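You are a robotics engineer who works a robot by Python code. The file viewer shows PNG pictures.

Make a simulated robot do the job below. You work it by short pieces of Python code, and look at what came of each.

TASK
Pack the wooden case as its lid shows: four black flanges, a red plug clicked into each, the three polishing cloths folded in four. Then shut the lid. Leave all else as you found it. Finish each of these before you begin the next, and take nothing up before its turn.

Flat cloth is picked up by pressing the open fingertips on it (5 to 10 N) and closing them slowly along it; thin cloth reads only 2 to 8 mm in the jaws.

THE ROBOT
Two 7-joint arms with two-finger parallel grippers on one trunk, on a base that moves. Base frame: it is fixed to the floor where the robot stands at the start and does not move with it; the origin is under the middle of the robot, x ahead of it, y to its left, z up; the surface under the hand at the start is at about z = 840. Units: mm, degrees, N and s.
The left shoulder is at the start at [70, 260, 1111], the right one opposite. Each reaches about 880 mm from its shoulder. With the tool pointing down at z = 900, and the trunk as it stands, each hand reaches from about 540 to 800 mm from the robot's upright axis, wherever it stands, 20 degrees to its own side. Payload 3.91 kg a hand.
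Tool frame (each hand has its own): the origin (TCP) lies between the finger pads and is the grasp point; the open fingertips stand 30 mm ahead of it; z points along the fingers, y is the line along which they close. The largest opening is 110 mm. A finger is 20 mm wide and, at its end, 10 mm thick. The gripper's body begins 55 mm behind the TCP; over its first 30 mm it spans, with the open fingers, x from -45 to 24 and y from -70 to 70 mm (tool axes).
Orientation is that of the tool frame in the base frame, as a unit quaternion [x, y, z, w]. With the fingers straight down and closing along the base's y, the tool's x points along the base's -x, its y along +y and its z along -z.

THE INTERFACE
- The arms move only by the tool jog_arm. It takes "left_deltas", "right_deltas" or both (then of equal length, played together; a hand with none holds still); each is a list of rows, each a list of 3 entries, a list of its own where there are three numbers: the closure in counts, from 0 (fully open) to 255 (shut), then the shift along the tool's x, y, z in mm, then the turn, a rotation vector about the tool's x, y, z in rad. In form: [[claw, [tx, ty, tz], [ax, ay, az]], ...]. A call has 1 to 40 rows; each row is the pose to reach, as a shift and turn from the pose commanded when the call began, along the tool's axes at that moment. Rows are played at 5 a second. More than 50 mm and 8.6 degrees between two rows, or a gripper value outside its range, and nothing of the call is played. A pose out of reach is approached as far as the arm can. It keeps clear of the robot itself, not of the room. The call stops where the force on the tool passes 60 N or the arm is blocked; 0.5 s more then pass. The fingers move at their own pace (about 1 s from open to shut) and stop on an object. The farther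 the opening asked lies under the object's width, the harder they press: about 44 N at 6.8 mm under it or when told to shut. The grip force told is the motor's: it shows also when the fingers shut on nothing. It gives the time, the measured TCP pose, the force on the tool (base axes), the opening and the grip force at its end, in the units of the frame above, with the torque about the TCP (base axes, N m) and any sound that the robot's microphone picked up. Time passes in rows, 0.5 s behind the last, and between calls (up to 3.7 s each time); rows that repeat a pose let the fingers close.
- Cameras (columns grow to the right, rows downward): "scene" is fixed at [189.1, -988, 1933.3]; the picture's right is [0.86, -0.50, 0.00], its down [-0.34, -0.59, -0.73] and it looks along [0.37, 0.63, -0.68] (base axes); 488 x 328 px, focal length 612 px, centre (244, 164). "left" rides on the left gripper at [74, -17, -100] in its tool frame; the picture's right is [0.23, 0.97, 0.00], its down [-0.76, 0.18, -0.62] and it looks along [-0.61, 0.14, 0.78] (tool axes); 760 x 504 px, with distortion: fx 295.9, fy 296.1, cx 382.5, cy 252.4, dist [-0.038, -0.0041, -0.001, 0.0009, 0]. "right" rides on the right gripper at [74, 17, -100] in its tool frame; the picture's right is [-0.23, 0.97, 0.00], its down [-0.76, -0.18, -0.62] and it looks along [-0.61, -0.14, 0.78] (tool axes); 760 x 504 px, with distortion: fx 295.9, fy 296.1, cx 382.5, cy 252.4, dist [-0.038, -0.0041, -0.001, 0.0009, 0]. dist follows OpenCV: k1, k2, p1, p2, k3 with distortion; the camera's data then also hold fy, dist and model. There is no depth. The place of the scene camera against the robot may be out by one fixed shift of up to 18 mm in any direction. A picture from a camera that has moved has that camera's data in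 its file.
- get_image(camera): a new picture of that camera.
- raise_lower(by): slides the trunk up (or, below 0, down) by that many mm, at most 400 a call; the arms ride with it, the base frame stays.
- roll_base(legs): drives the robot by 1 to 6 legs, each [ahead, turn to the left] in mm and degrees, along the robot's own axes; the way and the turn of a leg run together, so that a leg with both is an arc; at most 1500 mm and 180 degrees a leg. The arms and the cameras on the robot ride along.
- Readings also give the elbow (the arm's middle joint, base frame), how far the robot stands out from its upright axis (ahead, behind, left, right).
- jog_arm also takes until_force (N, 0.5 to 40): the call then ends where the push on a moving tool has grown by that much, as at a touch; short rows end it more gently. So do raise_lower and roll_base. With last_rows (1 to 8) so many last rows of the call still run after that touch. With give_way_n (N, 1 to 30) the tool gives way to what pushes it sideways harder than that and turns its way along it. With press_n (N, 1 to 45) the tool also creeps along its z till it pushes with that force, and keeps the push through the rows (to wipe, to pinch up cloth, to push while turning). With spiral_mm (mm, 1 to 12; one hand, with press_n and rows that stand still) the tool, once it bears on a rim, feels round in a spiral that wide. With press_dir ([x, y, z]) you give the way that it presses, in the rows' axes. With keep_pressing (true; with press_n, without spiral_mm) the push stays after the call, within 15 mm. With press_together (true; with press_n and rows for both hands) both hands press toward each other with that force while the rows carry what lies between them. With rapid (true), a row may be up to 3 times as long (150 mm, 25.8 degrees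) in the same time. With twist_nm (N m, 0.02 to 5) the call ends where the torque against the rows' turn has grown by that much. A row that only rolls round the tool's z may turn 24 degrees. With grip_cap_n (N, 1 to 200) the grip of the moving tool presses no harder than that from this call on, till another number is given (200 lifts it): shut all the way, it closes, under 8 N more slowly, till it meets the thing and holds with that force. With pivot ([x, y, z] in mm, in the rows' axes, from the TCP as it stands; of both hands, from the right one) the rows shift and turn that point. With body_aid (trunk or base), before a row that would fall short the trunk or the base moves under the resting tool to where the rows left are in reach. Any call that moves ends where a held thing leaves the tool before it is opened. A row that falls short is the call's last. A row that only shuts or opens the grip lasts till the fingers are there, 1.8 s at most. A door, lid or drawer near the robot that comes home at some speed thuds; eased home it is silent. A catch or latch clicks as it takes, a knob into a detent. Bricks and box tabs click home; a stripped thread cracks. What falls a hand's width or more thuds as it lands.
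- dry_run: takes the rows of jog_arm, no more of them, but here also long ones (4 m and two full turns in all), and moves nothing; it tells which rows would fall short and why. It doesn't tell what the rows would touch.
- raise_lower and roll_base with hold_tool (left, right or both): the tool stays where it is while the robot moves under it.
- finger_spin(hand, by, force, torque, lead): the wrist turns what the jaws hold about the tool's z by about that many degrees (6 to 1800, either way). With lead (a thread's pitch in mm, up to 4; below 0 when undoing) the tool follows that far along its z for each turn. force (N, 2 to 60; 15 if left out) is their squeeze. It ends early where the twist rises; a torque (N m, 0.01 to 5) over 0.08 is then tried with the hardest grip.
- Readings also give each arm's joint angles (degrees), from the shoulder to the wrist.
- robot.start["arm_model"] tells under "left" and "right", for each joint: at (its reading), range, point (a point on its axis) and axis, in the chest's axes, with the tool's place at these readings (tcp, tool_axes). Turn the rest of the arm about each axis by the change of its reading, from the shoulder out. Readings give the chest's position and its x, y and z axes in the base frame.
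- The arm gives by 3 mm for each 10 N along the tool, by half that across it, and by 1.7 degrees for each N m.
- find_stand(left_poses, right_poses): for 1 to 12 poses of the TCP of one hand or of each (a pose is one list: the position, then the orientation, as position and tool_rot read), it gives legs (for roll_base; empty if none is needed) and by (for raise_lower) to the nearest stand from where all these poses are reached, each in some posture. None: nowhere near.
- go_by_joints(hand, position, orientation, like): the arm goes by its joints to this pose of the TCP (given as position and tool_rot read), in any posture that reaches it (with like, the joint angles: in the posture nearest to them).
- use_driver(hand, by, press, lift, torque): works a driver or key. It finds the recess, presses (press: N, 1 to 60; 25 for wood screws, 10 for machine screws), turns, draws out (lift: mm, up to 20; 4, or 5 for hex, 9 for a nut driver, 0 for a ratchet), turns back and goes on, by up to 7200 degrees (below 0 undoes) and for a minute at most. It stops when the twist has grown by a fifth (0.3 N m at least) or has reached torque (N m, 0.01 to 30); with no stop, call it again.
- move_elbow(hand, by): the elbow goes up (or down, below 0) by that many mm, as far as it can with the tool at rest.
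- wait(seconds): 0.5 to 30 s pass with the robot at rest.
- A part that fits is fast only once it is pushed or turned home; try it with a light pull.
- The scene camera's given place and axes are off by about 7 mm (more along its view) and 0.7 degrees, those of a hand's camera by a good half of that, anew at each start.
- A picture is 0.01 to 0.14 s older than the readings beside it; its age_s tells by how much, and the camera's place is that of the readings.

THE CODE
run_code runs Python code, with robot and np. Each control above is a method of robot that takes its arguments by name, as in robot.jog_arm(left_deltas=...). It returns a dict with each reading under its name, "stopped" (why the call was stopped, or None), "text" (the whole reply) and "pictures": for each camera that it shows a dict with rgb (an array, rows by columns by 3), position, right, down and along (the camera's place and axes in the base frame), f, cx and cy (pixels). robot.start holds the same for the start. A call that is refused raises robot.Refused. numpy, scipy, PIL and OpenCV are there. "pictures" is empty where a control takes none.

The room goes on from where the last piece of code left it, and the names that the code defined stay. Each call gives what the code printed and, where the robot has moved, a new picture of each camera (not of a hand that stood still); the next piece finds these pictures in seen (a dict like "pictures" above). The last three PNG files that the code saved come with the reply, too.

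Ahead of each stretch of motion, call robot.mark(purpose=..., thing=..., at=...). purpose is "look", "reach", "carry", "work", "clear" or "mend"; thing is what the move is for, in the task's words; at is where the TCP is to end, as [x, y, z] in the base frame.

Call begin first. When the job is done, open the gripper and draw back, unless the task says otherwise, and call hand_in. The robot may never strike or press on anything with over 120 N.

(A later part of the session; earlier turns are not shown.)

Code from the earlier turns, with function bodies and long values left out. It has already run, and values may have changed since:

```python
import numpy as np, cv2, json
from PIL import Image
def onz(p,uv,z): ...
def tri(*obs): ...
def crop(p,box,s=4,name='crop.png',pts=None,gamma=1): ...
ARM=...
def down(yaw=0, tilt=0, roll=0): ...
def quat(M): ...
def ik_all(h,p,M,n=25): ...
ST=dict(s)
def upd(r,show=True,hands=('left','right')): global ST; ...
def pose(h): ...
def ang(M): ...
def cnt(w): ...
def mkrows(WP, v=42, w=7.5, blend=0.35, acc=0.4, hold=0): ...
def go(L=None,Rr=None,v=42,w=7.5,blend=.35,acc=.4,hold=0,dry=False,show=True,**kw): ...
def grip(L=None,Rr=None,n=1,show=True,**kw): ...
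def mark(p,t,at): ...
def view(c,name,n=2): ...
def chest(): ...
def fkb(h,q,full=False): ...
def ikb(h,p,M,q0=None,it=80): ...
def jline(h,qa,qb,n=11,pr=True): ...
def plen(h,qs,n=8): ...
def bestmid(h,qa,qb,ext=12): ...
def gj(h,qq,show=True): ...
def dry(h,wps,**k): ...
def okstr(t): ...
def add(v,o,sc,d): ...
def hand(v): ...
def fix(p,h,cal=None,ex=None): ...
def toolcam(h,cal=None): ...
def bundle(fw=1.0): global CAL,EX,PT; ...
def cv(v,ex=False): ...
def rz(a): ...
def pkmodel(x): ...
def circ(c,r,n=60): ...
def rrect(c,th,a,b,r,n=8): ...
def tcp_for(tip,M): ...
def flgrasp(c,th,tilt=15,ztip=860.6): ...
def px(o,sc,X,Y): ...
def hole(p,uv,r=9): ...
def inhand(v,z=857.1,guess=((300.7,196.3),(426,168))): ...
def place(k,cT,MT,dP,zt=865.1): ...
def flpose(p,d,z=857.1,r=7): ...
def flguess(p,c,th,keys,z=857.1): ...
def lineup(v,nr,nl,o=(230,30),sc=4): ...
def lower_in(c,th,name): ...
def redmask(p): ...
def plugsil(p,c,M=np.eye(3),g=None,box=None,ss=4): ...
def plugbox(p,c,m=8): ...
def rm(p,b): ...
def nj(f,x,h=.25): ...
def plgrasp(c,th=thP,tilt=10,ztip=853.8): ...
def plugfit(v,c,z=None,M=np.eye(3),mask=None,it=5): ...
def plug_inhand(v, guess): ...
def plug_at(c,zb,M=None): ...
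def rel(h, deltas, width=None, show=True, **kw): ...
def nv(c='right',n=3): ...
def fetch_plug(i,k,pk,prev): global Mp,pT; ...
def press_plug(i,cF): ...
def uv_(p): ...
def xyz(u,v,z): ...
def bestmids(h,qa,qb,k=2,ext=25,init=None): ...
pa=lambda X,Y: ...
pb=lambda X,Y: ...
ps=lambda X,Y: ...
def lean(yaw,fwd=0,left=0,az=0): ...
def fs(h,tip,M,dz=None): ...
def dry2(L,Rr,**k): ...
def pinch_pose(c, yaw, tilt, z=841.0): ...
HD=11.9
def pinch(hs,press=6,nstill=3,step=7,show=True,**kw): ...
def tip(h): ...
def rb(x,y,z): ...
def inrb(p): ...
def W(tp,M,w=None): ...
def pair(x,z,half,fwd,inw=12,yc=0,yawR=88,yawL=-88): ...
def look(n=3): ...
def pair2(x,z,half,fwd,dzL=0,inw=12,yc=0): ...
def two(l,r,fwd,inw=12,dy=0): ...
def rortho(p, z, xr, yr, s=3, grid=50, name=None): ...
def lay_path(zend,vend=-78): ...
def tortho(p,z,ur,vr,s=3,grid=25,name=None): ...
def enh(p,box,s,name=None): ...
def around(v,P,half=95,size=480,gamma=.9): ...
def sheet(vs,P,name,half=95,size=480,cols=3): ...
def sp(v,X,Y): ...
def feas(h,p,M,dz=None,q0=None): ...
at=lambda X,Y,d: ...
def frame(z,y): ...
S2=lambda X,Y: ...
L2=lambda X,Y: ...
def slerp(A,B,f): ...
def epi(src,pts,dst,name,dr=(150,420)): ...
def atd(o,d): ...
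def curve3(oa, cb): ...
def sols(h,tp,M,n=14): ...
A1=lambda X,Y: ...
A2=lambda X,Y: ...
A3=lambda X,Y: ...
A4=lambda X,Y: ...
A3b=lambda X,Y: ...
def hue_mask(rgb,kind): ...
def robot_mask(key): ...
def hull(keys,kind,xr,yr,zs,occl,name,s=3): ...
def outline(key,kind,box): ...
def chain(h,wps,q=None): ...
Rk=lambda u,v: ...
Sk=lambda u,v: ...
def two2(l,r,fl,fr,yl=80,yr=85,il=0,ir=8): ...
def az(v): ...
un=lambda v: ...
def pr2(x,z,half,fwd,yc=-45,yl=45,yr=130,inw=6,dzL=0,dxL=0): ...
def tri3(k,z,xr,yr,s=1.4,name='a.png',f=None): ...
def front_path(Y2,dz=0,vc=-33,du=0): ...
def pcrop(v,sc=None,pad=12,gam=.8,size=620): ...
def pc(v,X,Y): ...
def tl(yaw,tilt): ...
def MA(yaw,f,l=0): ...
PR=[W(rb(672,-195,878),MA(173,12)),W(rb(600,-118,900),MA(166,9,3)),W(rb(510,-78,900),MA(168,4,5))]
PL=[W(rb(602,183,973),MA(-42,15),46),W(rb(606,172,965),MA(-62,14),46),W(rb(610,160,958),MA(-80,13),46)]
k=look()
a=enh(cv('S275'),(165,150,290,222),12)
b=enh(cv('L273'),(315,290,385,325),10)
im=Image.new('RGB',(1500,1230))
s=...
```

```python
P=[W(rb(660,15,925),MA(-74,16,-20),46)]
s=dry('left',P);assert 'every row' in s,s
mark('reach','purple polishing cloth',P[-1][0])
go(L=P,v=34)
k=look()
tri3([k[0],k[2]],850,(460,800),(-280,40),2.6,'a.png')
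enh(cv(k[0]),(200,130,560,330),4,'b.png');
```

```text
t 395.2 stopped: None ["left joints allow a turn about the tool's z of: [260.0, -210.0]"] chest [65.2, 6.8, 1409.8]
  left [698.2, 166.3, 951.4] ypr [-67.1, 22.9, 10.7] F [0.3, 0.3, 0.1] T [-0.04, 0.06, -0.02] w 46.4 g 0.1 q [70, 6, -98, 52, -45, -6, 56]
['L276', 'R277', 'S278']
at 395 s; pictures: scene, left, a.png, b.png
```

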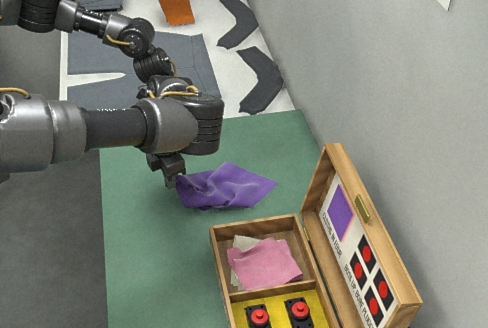

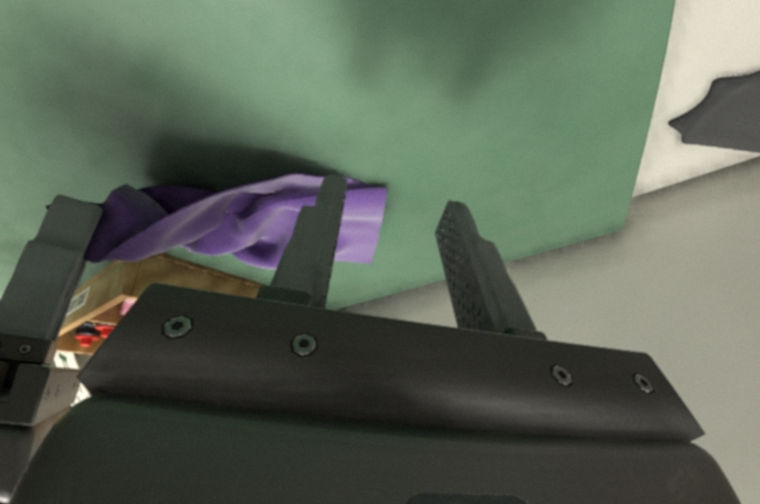

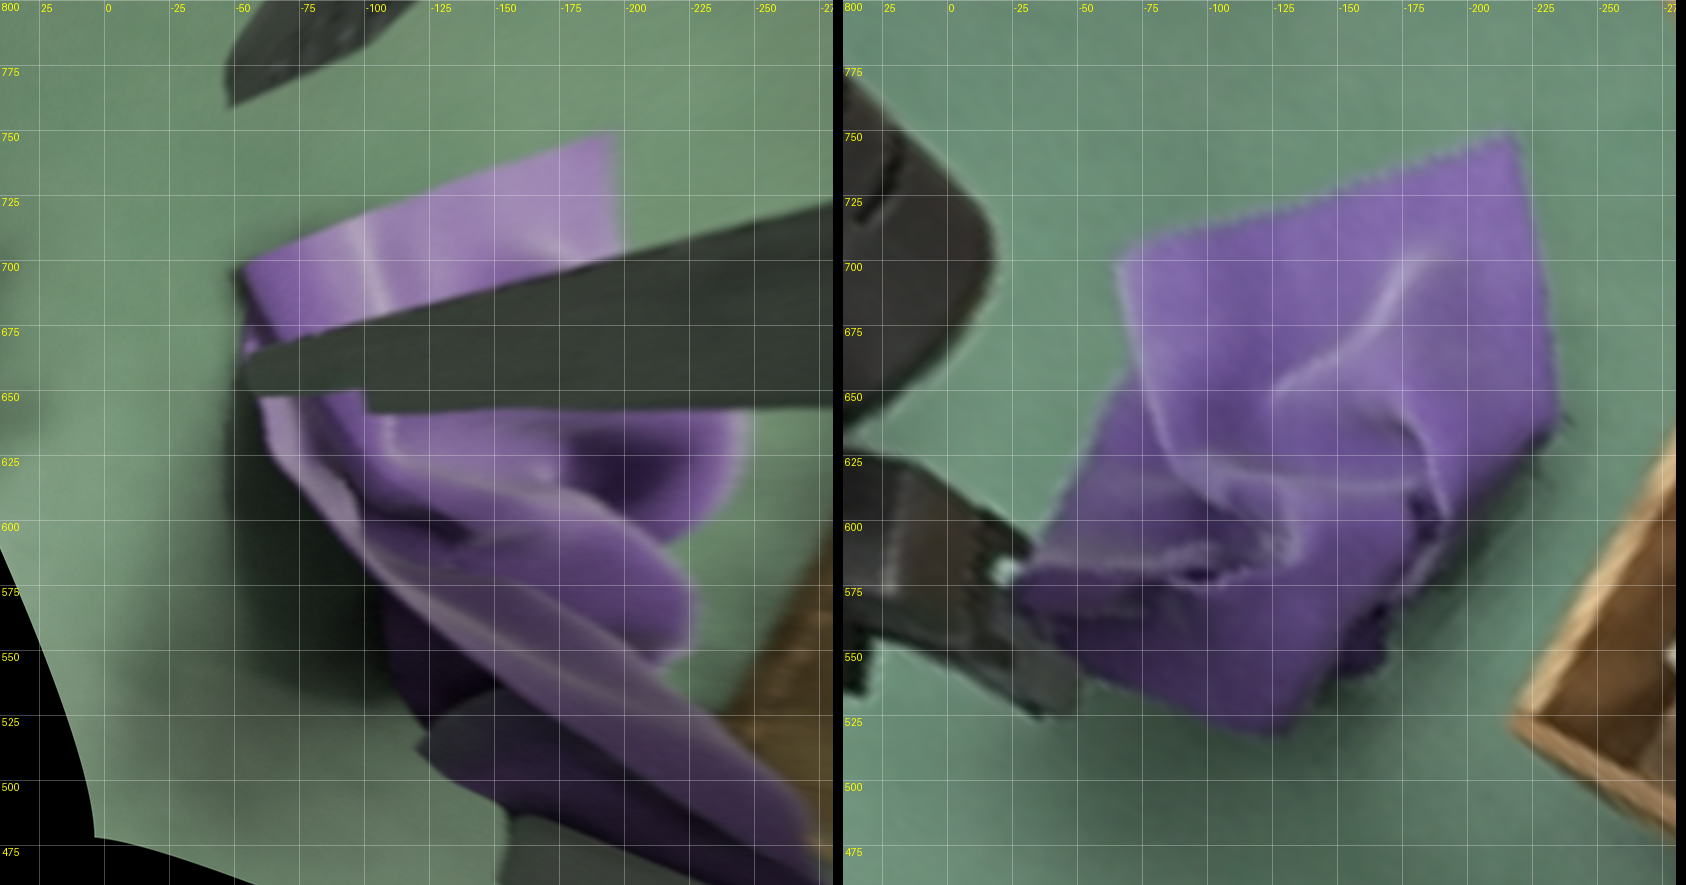

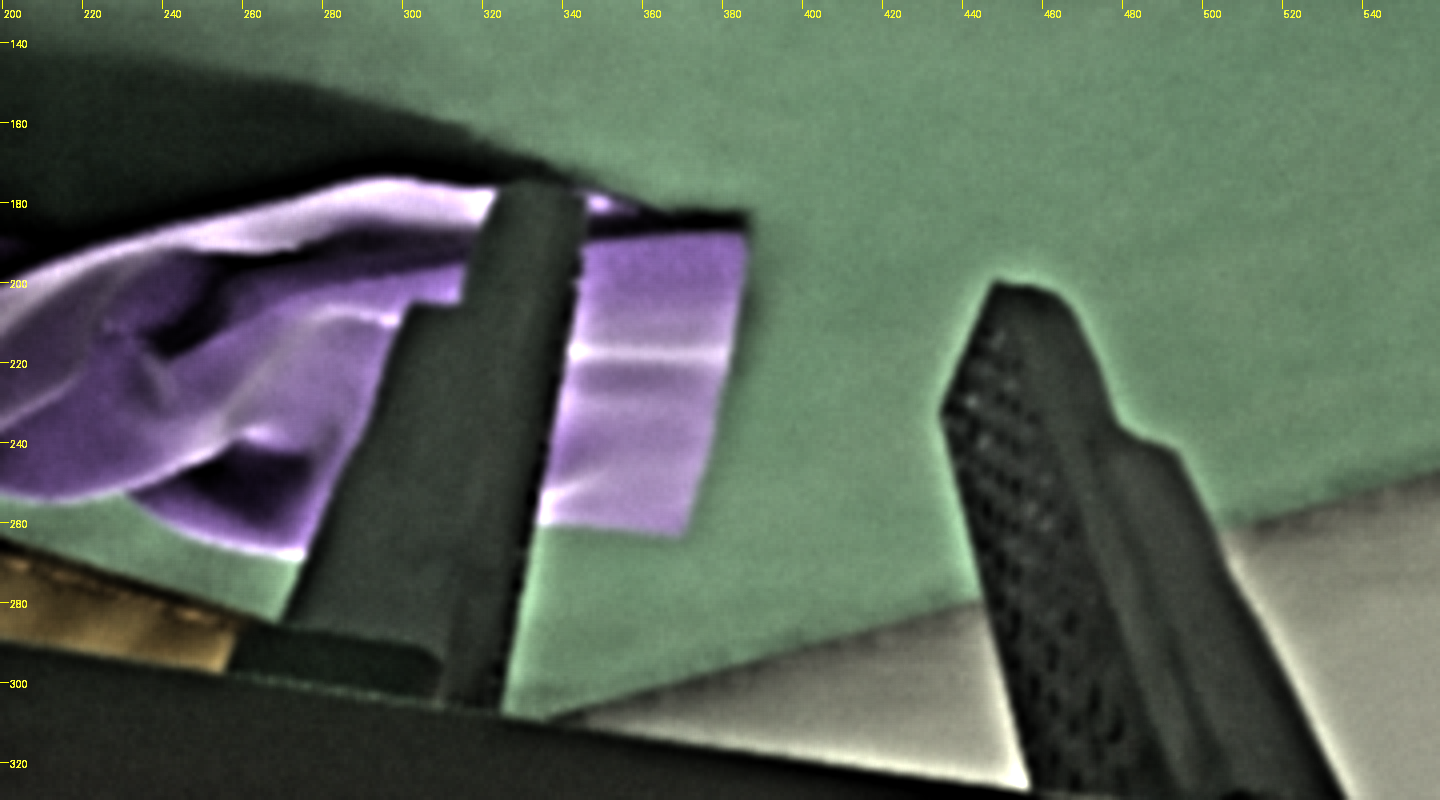

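```python
for A_end in((432,-32),(440,-50)):
    P=[W(rb(470,-55,895),MA(165,3,6)),W(rb(*A_end,872),MA(162,0,6)),W(rb(A_end[0],A_end[1],915),MA(160,2,6),46),W(rb(560,-110,930),MA(154,6,2),46),W(rb(650,-160,905),MA(148,3,0),46),W(rb(655,-162,843),MA(148,0,0),46),W(rb(640,-250,880),MA(140,3,0),46)]
    print(A_end,dry('right',P)[:300])
for B in((620,-20),(610,-35),(630,-45)):
  for yaw in(-123,57):
    P=[W(rb(B[0]+5,B[1]+20,915),MA((yaw-74)/2,6,-8),46),W(rb(*B,880),MA(yaw,0,0),46),W(rb(*B,843),MA(yaw,0,0),46)]
    s=dry('left',P);print(B,yaw,'OK' if 'every row' in s else s[s.find('('):][:170])
```

```text
(432, -32) [16] right hand would fall short: row 12 (row 12: joint 3 at its end (1 is at the shoulder); short by 7.0 mm and 0.0 degrees; another posture of the arm reaches the last pose; with body_aid the robot looks for a place from which the rows are in reach)
(440, -50) [15] right hand would fall short: row 11, 12 (row 11: joint 3 at its end (1 is at the shoulder); short by 4.0 mm and 0.0 degrees; another posture of the arm reaches the last pose; with body_aid the robot looks for a place from which the rows are in reach)
(620, -20) -123 (row 9: the arm is stretched; short by 7.0 mm and 2.0 degrees; the last pose is in reach with the trunk moved by -50.0 mm; with body_aid the robot looks for a place from 
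(620, -20) 57 (row 20: the arm would meet the robot's body; short by 6.0 mm and 4.0 degrees; the last pose is in reach with the trunk moved by -50.0 mm; with body_aid the robot looks f
(610, -35) -123 (row 9: the arm would meet the robot's body; short by 9.0 mm and 3.0 degrees; the last pose is in reach with the trunk moved by -200.0 mm; with body_aid the robot looks f
(610, -35) 57 (row 20: the arm would meet the robot's body; short by 10.0 mm and 7.0 degrees; the last pose is in reach with the trunk moved by -200.0 mm; with body_aid the robot looks
(630, -45) -123 (row 8: the arm would meet the robot's body; short by 11.0 mm and 7.0 degrees; the last pose is in reach with the trunk moved by -150.0 mm; with body_aid the robot looks 
(630, -45) 57 (row 17: the arm would meet the robot's body; short by 5.0 mm and 7.0 degrees; the last pose is in reach with the trunk moved by -150.0 mm; with body_aid the robot looks
at 395 s; pictures: scene
```

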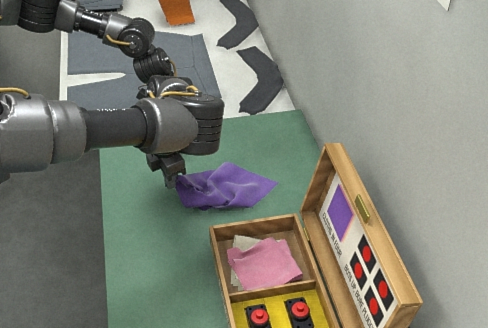

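```python
P=[W(rb(472,-45,895),MA(164,3,7)),W(rb(437,-8,876),MA(158,0,8))]
s=dry('right',P);print(s);assert 'every row' in s
mark('work','purple polishing cloth',P[-1][0])
go(Rr=P,v=22,show=False)
mark('clear','purple polishing cloth',P[-1][0])
grip(Rr=40)
k=look()
tri3(k,850,(400,760),(-260,80),1.7,'a.png')
```

```text
[5] every row is in reach
t 398.0 stopped: None ["right joints allow a turn about the tool's z of: [180.0, -200.0]"] chest [65.3, 6.6, 1409.9]
  right [495.4, 85.5, 906.2] ypr [169.9, 3.2, -7.6] F [0.5, -0.3, 0.3] T [0.02, 0.06, -0.01] w 40.0 g 0.1 q [64, 6, -101, 83, -64, -21, 5]
['L279', 'R280', 'S281']
at 398 s; pictures: scene, right, a.png
```

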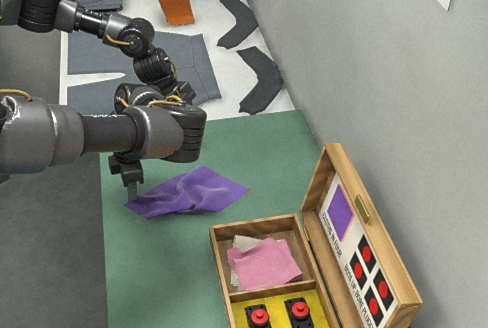

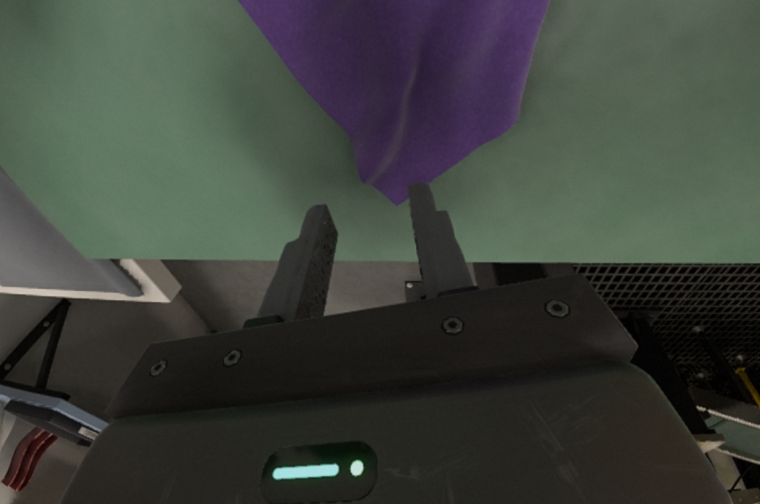

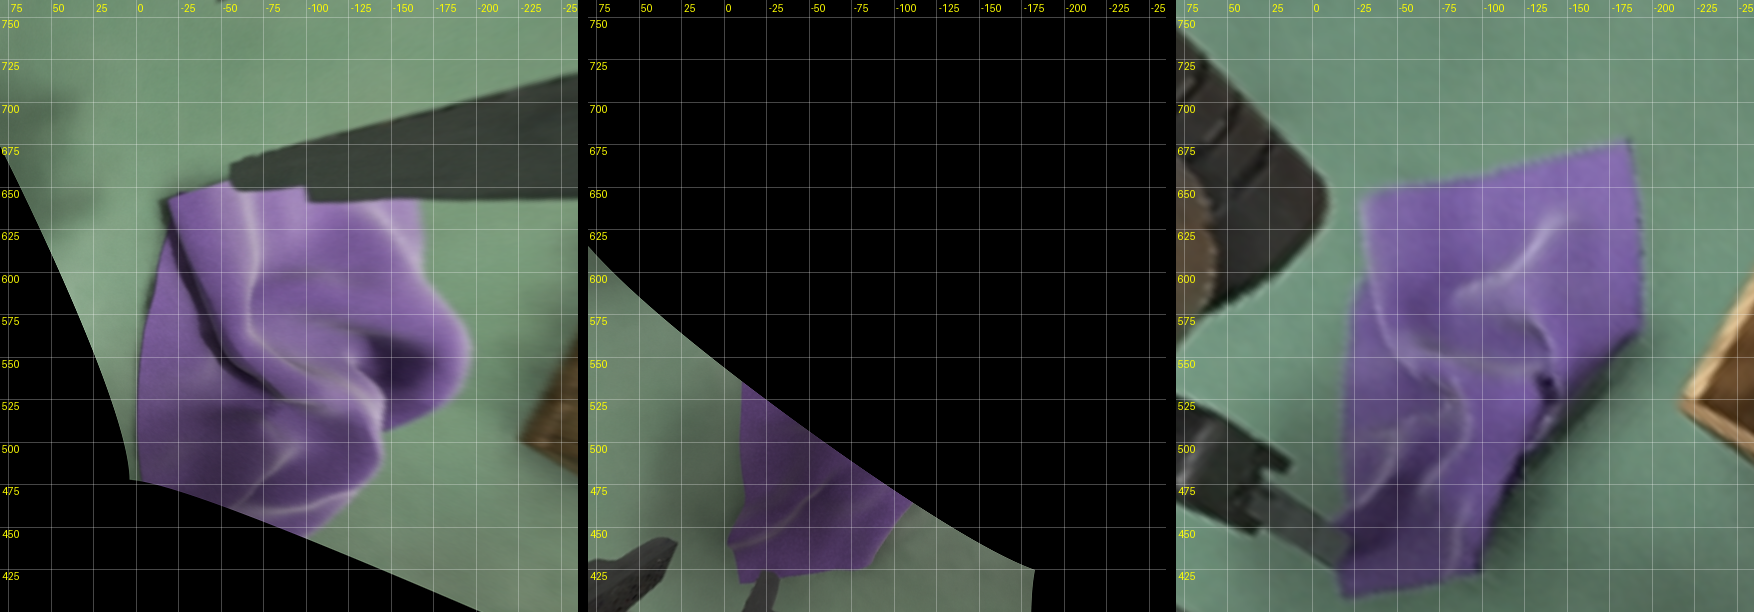

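```python
PR=[W(rb(445,-15,915),MA(157,2,7),46),W(rb(560,-105,975),MA(153,10,2),46),W(rb(652,-165,1000),MA(147,10,0),46)]
PL=[W(rb(655,25,945),MA(-78,16,-18),46),W(rb(645,55,1000),MA(-95,15,-13),46),W(rb(635,70,1030),MA(-108,15,-12),46)]
s=dry2(PL,PR);print(s);assert 'fall short' not in s
mark('reach','purple polishing cloth',PR[-1][0]-[0,0,100])
go(L=PL,Rr=PR,v=38)
upd(robot.raise_lower(by=-100))
k=look()
tri3(k,844,(400,760),(-260,80),1.7,'a.png')
```

```text
[10] every row is in reach
t 400.7 stopped: None ["left joints allow a turn about the tool's z of: [240.0, -150.0]", "right joints allow a turn about the tool's z of: [190.0, -190.0]"] chest [65.3, 6.7, 1409.6]
  left [662.6, 210.4, 1058.2] ypr [-98.4, 6.6, 18.3] F [0.2, 0.2, 0.1] T [-0.04, 0.05, -0.01] w 46.4 g 0.0 q [86, 14, -105, 78, -56, -8, 43]
  right [732.0, -20.8, 1030.3] ypr [158.8, -8.3, -5.4] F [0.2, -0.1, 0.0] T [0.0, 0.02, 0.0] w 45.9 g 0.1 q [81, 14, -98, 62, -70, -10, -10]
t 402.6 stopped: None [] chest [65.1, 6.5, 1306.6]
  left [663.3, 210.9, 958.7] ypr [-98.3, 6.5, 18.4] F [0.2, 0.1, 0.1] T [-0.03, 0.04, 0.0] w 46.4 g 0.1 q [87, 14, -106, 78, -55, -8, 44]
  right [732.2, -20.3, 930.9] ypr [158.8, -8.3, -5.4] F [0.1, -0.3, -0.1] T [0.02, 0.02, -0.01] w 45.9 g 0.0 q [82, 14, -100, 63, -70, -9, -9]
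['L282', 'R283', 'S284']
at 403 s; pictures: scene, right, left, a.png
```

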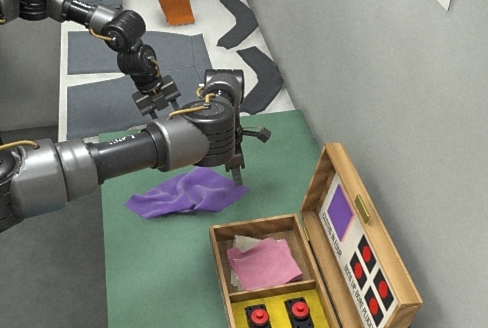

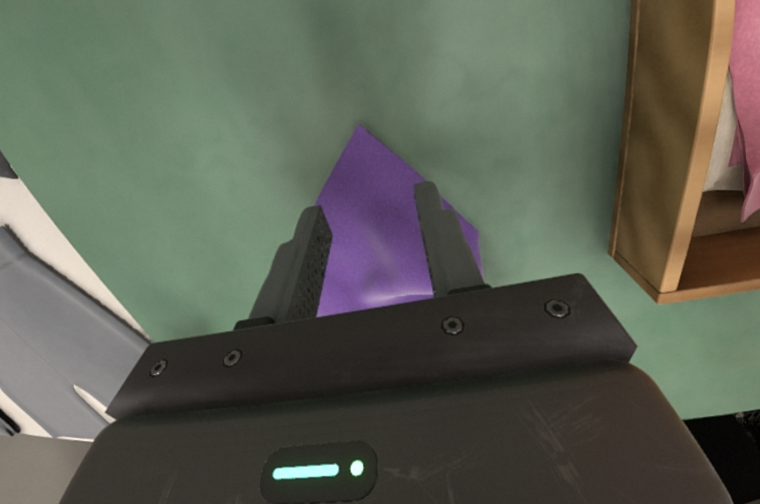

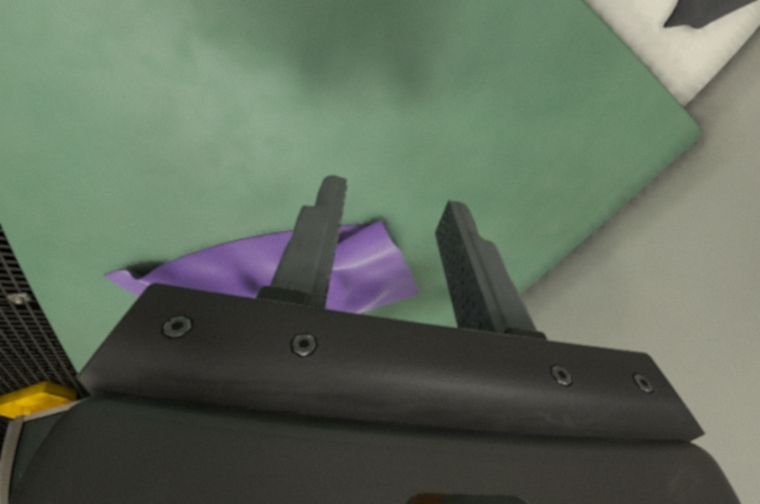

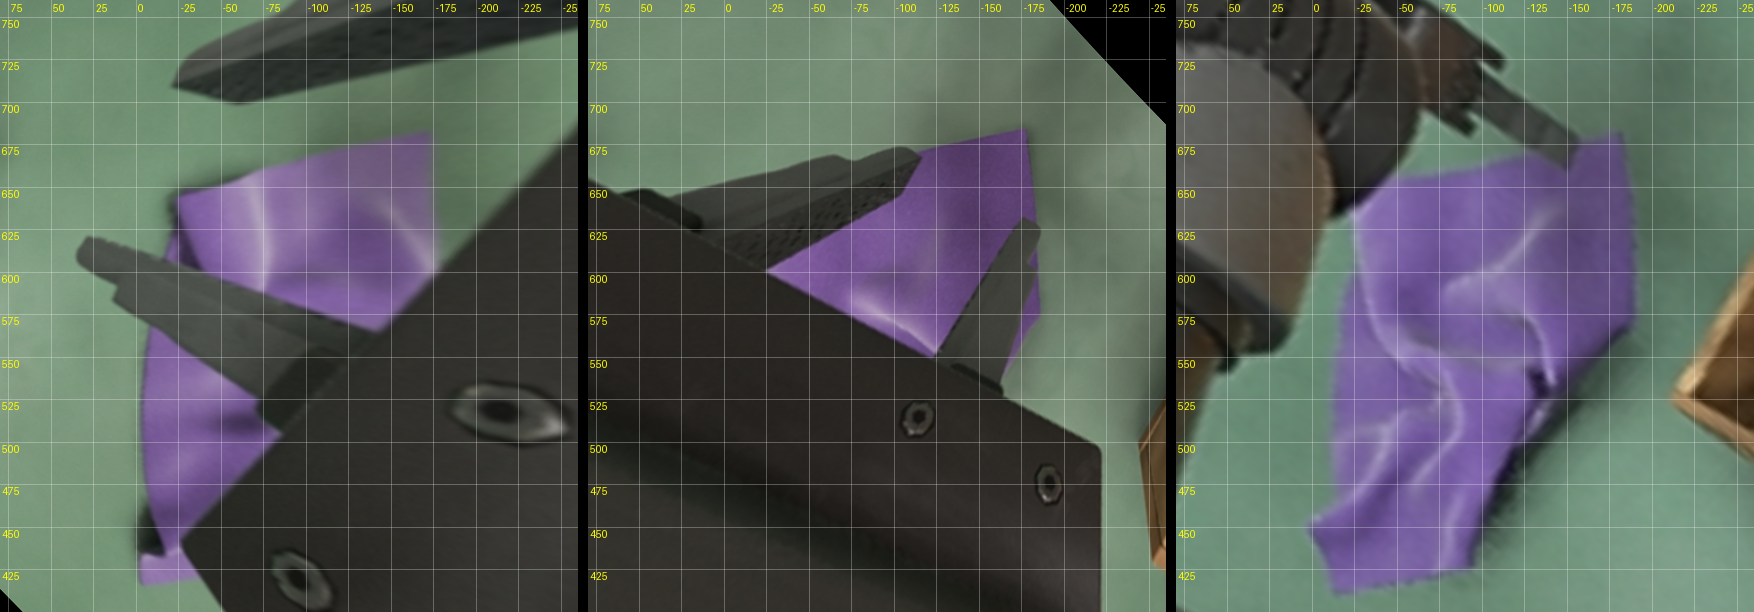

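```python
R_,L_=cv('R283'),cv('L282')
crop(R_,(300,105,440,225),7,'a.png');enh(L_,(320,200,440,320),8,'b.png')
for n,uv in(('C',(360.5,124.5)),('hem4',(319,201)),('hem3',(422,182)),('hem3end',(479,232))): print(n,inrb(np.ravel(onz(R_,uv,842))).round(1))
print(inrb(tri((R_,(360.5,124.5)),(L_,(417,294)))[0]).round(1))
```

```text
C [ 683.3 -177.4  842. ]
hem4 [ 669.9 -116.9  842. ]
hem3 [ 629.3 -180.5  842. ]
hem3end [ 573.4 -185.7  842. ]
[ 682.9 -177.3  841.2]
at 403 s; pictures: a.png, b.png
```

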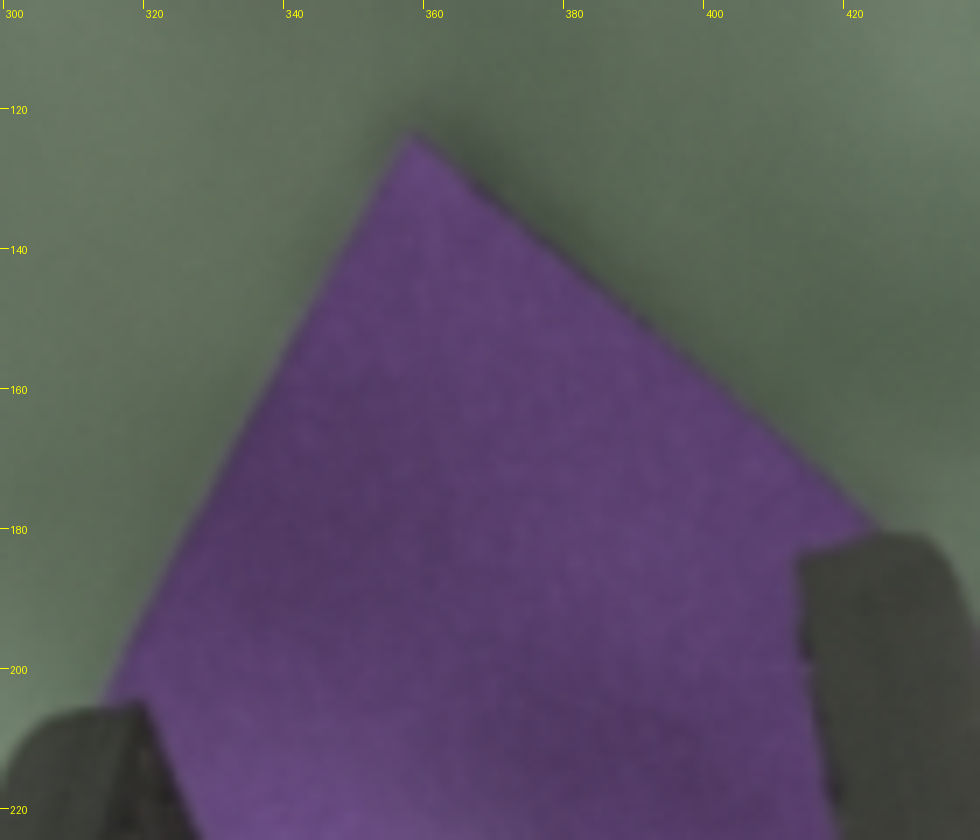

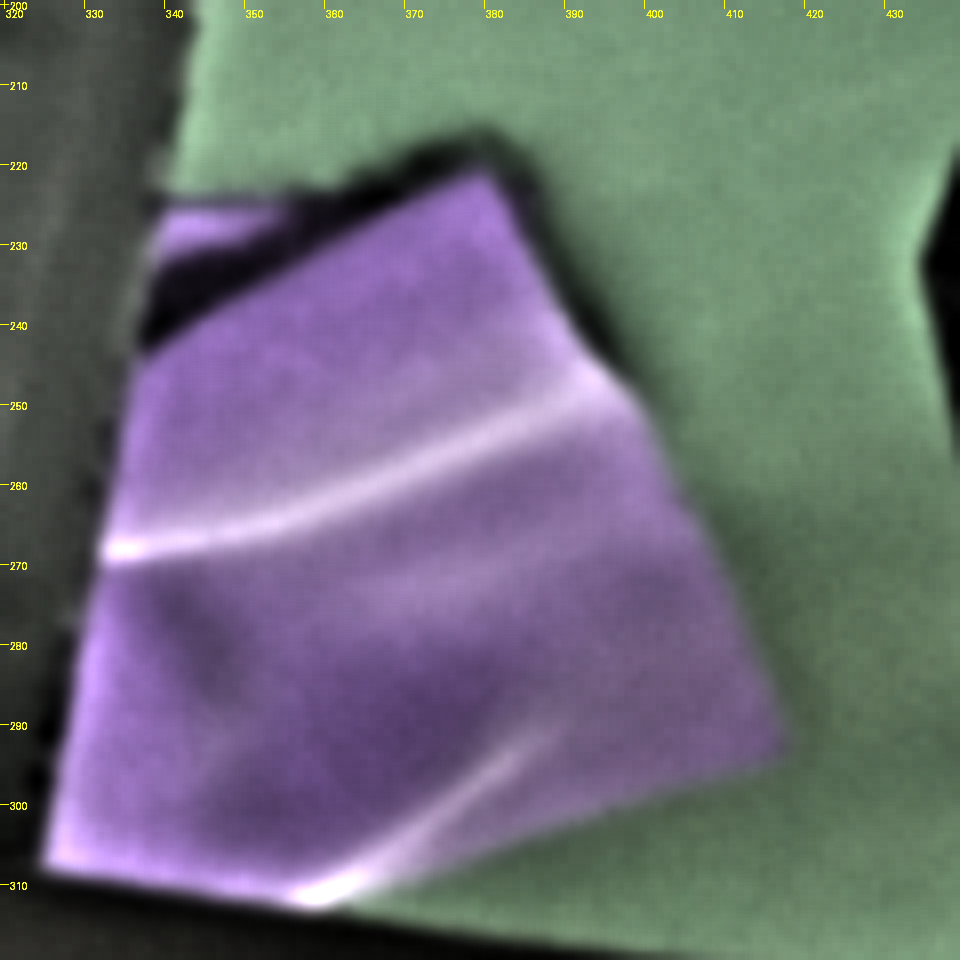

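```python
c=np.array([684,-177.3])+18*np.array([np.cos(np.radians(143)),np.sin(np.radians(143))])
P=[W(rb(c[0],c[1],848),MA(143,0),46)]
s=dry('right',P+[W(rb(c[0],c[1],839),MA(143,0)),W(rb(668,-200,885),MA(140,3)),W(rb(660,-250,890),MA(136,5))]);print(s);assert 'every row' in s
mark('reach','purple polishing cloth',P[-1][0])
go(Rr=P,v=26,show=False)
pinch(['right'],6,4)
k=look()
tri3(k,844,(400,760),(-260,80),1.7,'a.png')
```

```text
[7] every row is in reach
t 407.7 stopped: None ["right joints allow a turn about the tool's z of: [180.0, -180.0]"] chest [64.6, 6.7, 1306.7]
  right [755.4, -18.3, 871.6] ypr [154.8, -0.2, -0.2] F [-0.3, 0.6, 6.4] T [0.06, 0.11, 0.01] w 2.4 g 43.6 q [77, -7, -134, 18, -60, 34, -13]
['L285', 'R286', 'S287']
at 408 s; pictures: scene, right, a.png
```

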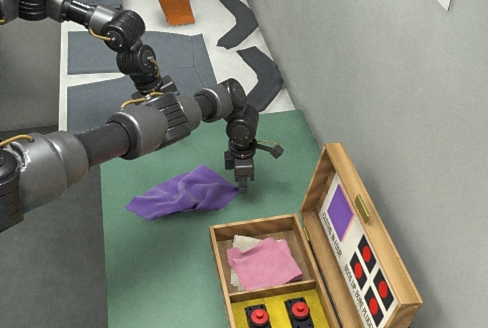

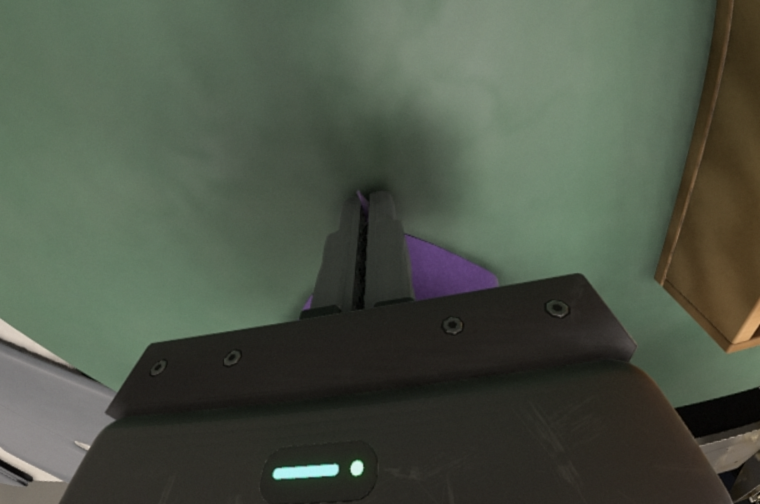

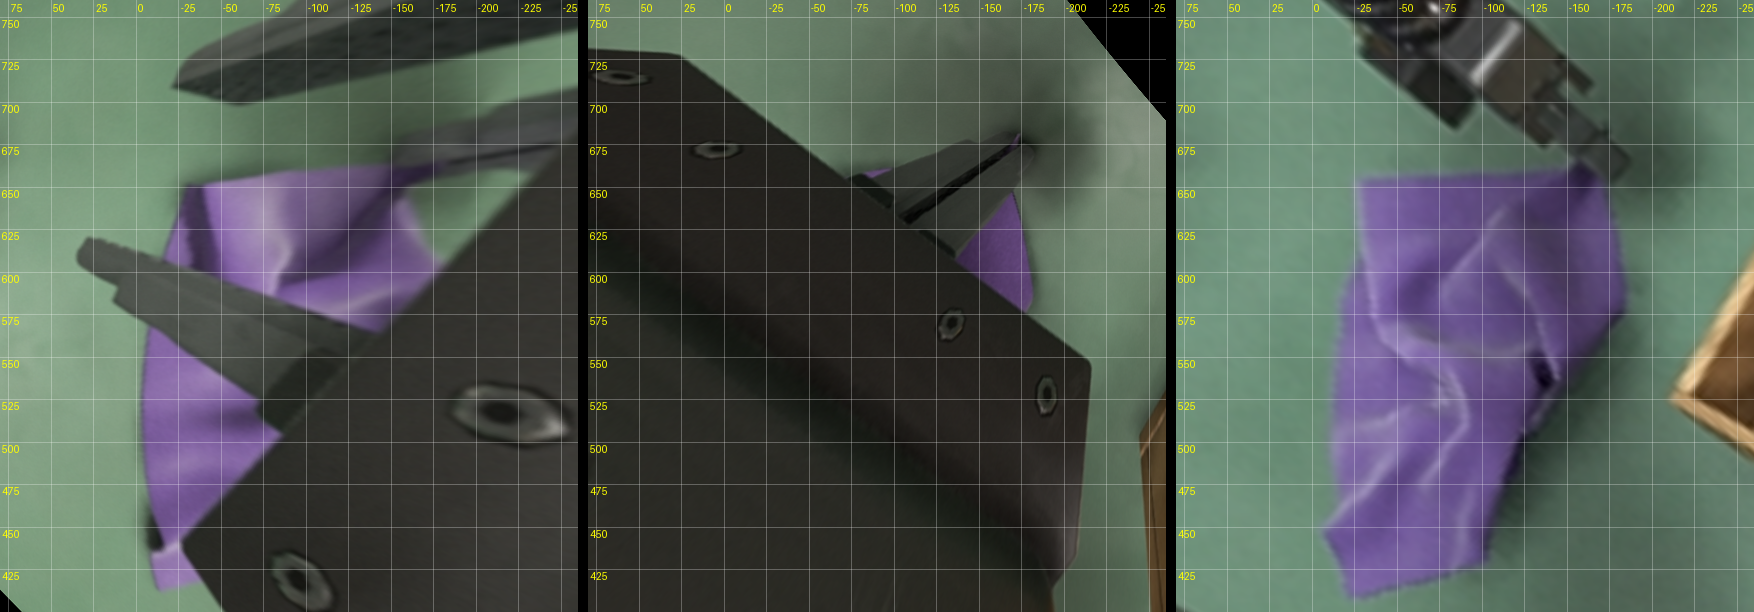

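```python
P=[W(rb(665,-180,868),MA(143,2)),W(rb(652,-247,882),MA(142,4))]
s=dry('right',P);assert 'every row' in s,s
mark('work','purple polishing cloth',P[-1][0])
go(Rr=P,v=14)
k=look()
tri3([k[0],k[2]],844,(400,760),(-280,60),2.4,'a.png')
enh(cv(k[0]),(240,190,460,320),6,'b.png');
```

```text
t 410.2 stopped: None ["right joints allow a turn about the tool's z of: [200.0, -180.0]"] chest [65.3, 6.4, 1308.9]
  right [751.0, -100.9, 909.3] ypr [153.8, -2.9, -2.1] F [0.4, 0.2, 0.3] T [-0.04, 0.07, 0.01] w 2.4 g 44.3 q [84, 18, -112, 56, -64, 6, -10]
['L288', 'R289', 'S290']
at 410 s; pictures: scene, right, a.png, b.png
```

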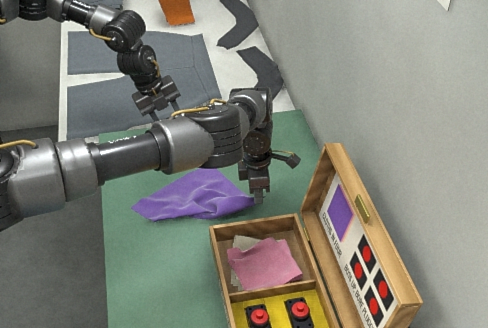

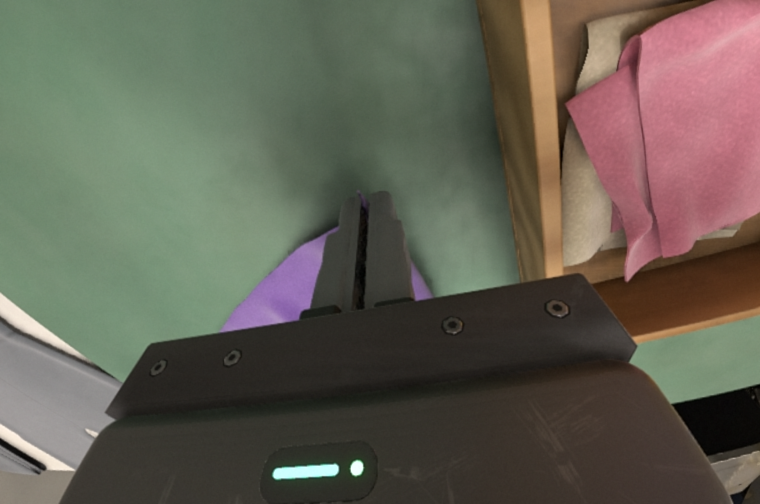

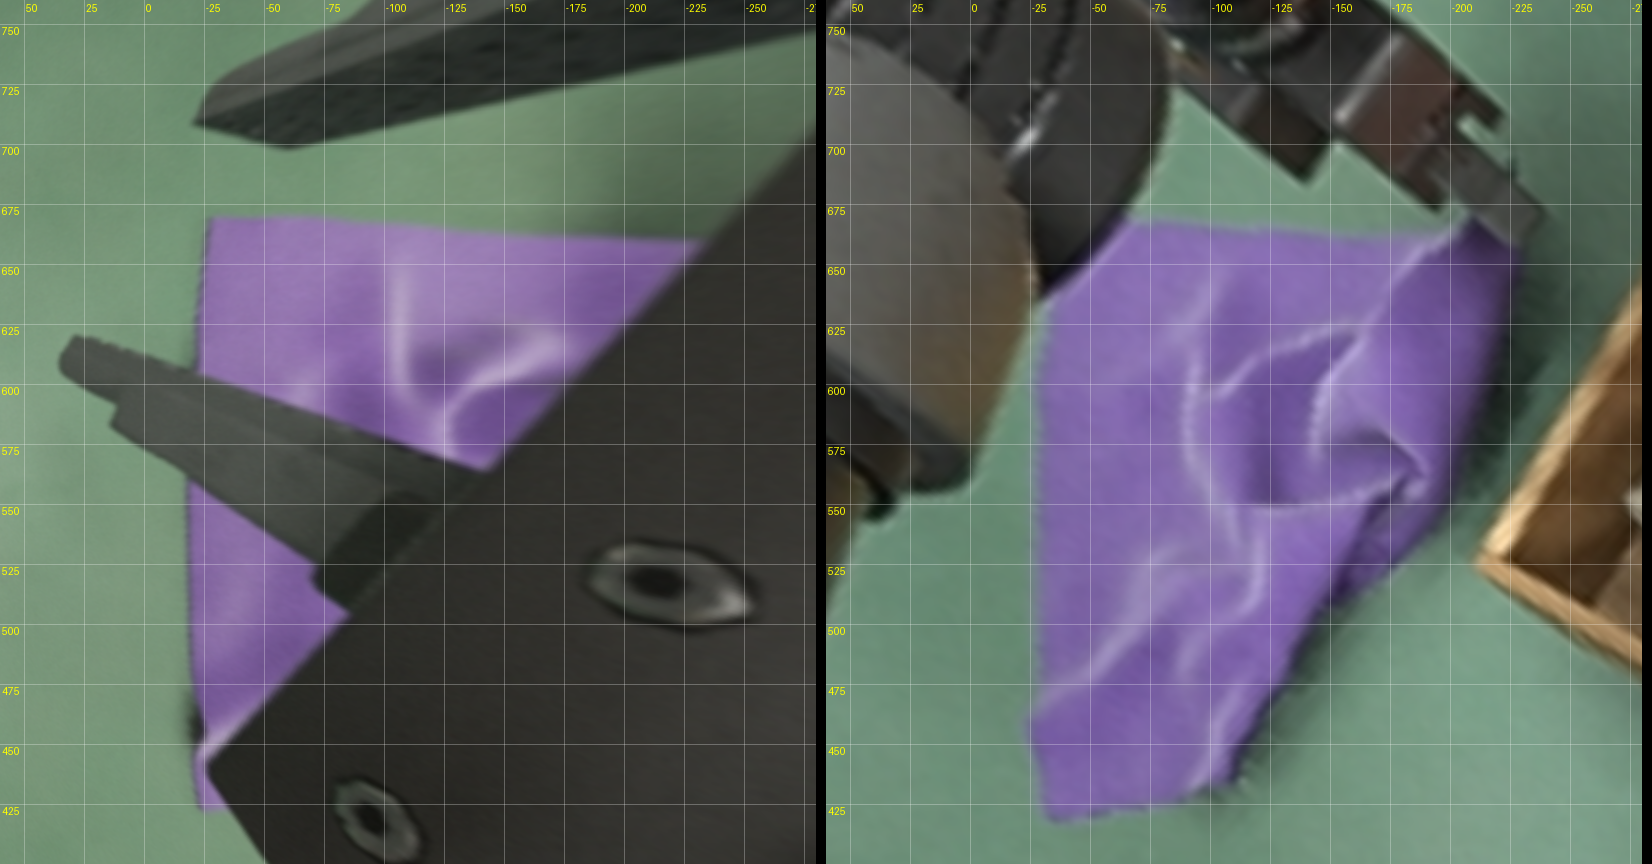

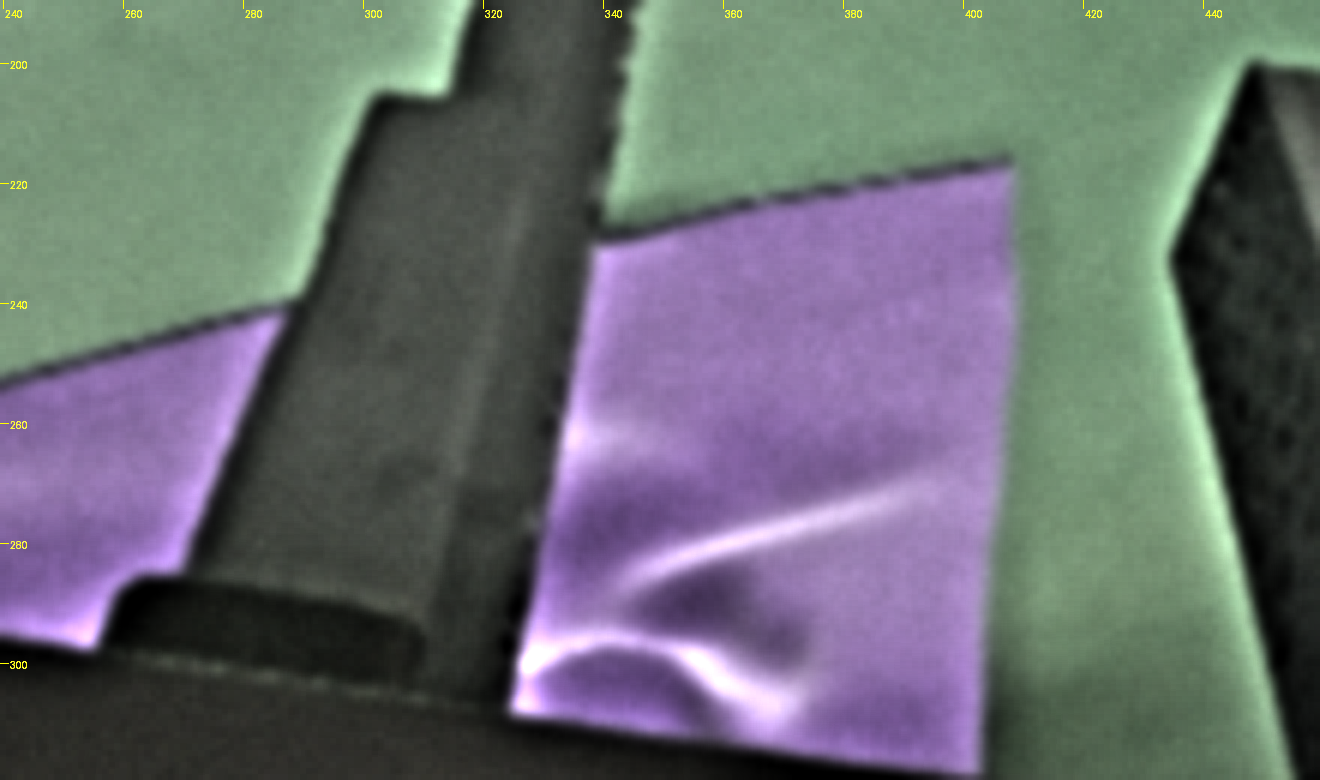

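```python
L_=cv('L288')
for n,uv in(('B',(408,217)),('hem1',(340,230)),('hem4',(405,280))): print(n,inrb(np.ravel(onz(L_,uv,842))).round(1))
def ax_lean(yaw,t): return down(yaw+HD,t)   # lean along the tool's own x, closing line stays level
for yaw in(-138,-125,-112):
  for t in(0,8,-8,15,25):
    M=ax_lean(yaw,t)
    P=[W(rb(652,-20,890),slerp(pose('left')[1],M,.7),46),W(rb(657.6,-41,860),M,46),W(rb(657.6,-41,839),M,46)]
    s=dry('left',P);print(yaw,t,'OK' if 'every row' in s else s[s.find('('):][:170])
```

```text
B [670.1 -30.2 842. ]
hem1 [606.  -24.1 842. ]
hem4 [ 665.2 -134.   842. ]
-138 0 (row 6: joint 2, 3 at its end (1 is at the shoulder); short by 25.0 mm and 7.0 degrees; the last pose is in reach with the trunk moved by -100.0 mm; with body_aid the rob
-138 8 (row 5: joint 2, 3 at its end (1 is at the shoulder); short by 5.0 mm and 1.0 degrees; the last pose is in reach with the trunk moved by -100.0 mm; with body_aid the robo
-138 -8 (row 6: joint 2, 3 at its end (1 is at the shoulder); short by 24.0 mm and 7.0 degrees; the last pose is in reach with the trunk moved by -50.0 mm; with body_aid the robo
-138 15 (row 5: joint 3 at its end (1 is at the shoulder); short by 7.0 mm and 2.0 degrees; the last pose is in reach with the trunk moved by -150.0 mm; with body_aid the robot l
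-138 25 (row 6: joint 3 at its end (1 is at the shoulder); short by 18.0 mm and 6.0 degrees; no clear posture reaches the last pose from here; it does with the base 100.0 mm ahea
-125 0 (row 5: joint 2, 3 at its end (1 is at the shoulder); short by 23.0 mm and 4.0 degrees; the last pose is in reach with the trunk moved by -100.0 mm; with body_aid the rob
-125 8 (row 5: joint 3 at its end (1 is at the shoulder); short by 23.0 mm and 5.0 degrees; the last pose is in reach with the trunk moved by -100.0 mm; with body_aid the robot 
-125 -8 (row 5: the arm would meet the robot's body; short by 5.0 mm and 1.0 degrees; the last pose is in reach with the trunk moved by -100.0 mm; with body_aid the robot looks f
-125 15 (row 5: joint 3 at its end (1 is at the shoulder); short by 23.0 mm and 5.0 degrees; the last pose is in reach with the trunk moved by -100.0 mm; with body_aid the robot 
-125 25 (row 5: joint 3 at its end (1 is at the shoulder); short by 4.0 mm and 1.0 degrees; the last pose is in reach with the trunk moved by -150.0 mm; with body_aid the robot l
-112 0 (row 5: joint 2, 3 at its end (1 is at the shoulder); short by 23.0 mm and 4.0 degrees; the last pose is in reach with the trunk moved by -100.0 mm; with body_aid the rob
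-112 8 (row 5: joint 2, 3 at its end (1 is at the shoulder); short by 19.0 mm and 3.0 degrees; the last pose is in reach with the trunk moved by -50.0 mm; with body_aid the robo
-112 -8 (row 5: joint 2 at its end (1 is at the shoulder); short by 9.0 mm and 2.0 degrees; the last pose is in reach with the trunk moved by -150.0 mm; with body_aid the robot l
-112 15 (row 5: joint 3 at its end (1 is at the shoulder); short by 15.0 mm and 3.0 degrees; the last pose is in reach with the trunk moved by -50.0 mm; with body_aid the robot l
-112 25 (row 5: joint 3 at its end (1 is at the shoulder); short by 11.0 mm and 2.0 degrees; the last pose is in reach with the trunk moved by -100.0 mm; with body_aid the robot
at 410 s; pictures: scene
```

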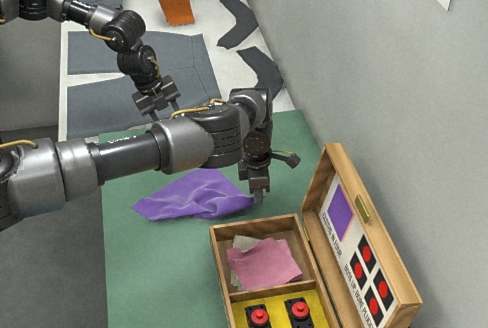

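```python
for d in(4,6,7,8):
    B=rz(d)@np.array([657.,-42,0]);M=MA(-138+d,0)
    P=[W(rb(B[0]-4,B[1]+15,890),slerp(pose('left')[1],M,.7),46),W(rb(B[0],B[1],860),M,46),W(rb(B[0],B[1],838),M,46)]
    s=dry('left',P);print(d,B.round(),'OK' if 'every row' in s else s[s.find('('):][:170])
```

```text
4 [658.   4.   0.] (row 6: joint 2, 3 at its end (1 is at the shoulder); short by 14.0 mm and 4.0 degrees; another posture of the arm reaches the last pose; with body_aid the robot looks fo
6 [658.  27.   0.] (row 6: joint 3 at its end (1 is at the shoulder); short by 7.0 mm and 2.0 degrees; another posture of the arm reaches the last pose; with body_aid the robot looks for a 
7 [657.  38.   0.] (row 6: joint 3 at its end (1 is at the shoulder); short by 18.0 mm and 2.0 degrees; another posture of the arm reaches the last pose; with body_aid the robot looks for a
8 [656.  50.   0.] (row 6: joint 3 at its end (1 is at the shoulder); short by 11.0 mm and 1.0 degrees; another posture of the arm reaches the last pose; with body_aid the robot looks for a
at 410 s; pictures: scene
```

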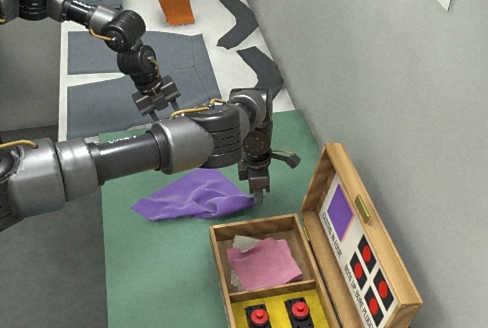

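```python
print(ARM['left']['rng'].tolist(),ST['right_elbow'])
q0=np.array(ST['left_joint angles'],float)
for d in(0,4,6,8,10):
  out=[]
  for dz in(0,30,60,100):
    B=rz(d)@np.array([657.,-42,0]);w=W(rb(B[0],B[1],840+dz),MA(-138+d,0))
    q,e=ikb('left',w[0],w[1],q0);out.append(f'{dz}:{q.round().astype(int).tolist()} e{e:.0f}')
  print(d,*out,sep='\n   ')
for d in(4,6,8):
  for dz in(30,60):
    B=rz(d)@np.array([657.,-42,0]);M=MA(-138+d,0)
    P=[W(rb(B[0]-4,B[1]+15,890+dz),slerp(pose('left')[1],M,.7),46),W(rb(B[0],B[1],860+dz),M,46),W(rb(B[0],B[1],838+dz),M,46)]
    s=dry('left',P);print(d,dz,'OK' if 'every row' in s else s[s.find('('):][:100])
```

```text
[[-66.0, 170.0], [-23.0, 147.0], [-147.0, 147.0], [2.0, 144.0], [-84.0, 84.0], [-115.0, 115.0], [-172.0, 172.0]] [564.0, -243.0, 1261.0]
0
   0:[76, -22, -146, 8, -3, 67, 65] e190
   30:[80, -22, -146, 11, -4, 68, 64] e180
   60:[84, -22, -146, 17, -20, 65, 50] e133
   100:[89, -22, -146, 23, -32, 62, 41] e88
4
   0:[78, -22, -146, 16, -22, 60, 48] e154
   30:[81, -22, -146, 20, -34, 56, 38] e105
   60:[85, -22, -146, 23, -43, 53, 31] e65
   100:[89, -22, -146, 27, -51, 51, 24] e26
6
   0:[78, -22, -146, 19, -34, 54, 37] e116
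   30:[81, -21, -146, 22, -44, 50, 29] e67
   60:[85, -20, -146, 25, -51, 47, 23] e22
   100:[91, -18, -143, 32, -55, 44, 22] e0
8
   0:[78, -19, -146, 20, -43, 48, 29] e66
   30:[82, -18, -146, 25, -51, 43, 23] e10
   60:[87, -16, -141, 31, -55, 39, 20] e0
   100:[91, -14, -135, 36, -60, 36, 19] e0
10
   0:[79, -16, -146, 24, -50, 41, 23] e7
   30:[83, -13, -138, 30, -56, 35, 19] e0
   60:[87, -11, -133, 35, -60, 31, 17] e0
   100:[92, -9, -129, 41, -63, 30, 18] e0
4 30 (row 6: joint 2, 3 at its end (1 is at the shoulder); short by 8.0 mm and 2.0 degrees; another postu
4 60 (row 7: joint 2, 3 at its end (1 is at the shoulder); short by 18.0 mm and 2.0 degrees; another post
6 30 (row 7: joint 3 at its end (1 is at the shoulder); short by 18.0 mm and 1.0 degrees; another posture
6 60 (row 8: joint 3 at its end (1 is at the shoulder); short by 7.0 mm and 0.0 degrees; another posture 
8 30 OK
8 60 OK
at 410 s; pictures: scene
```

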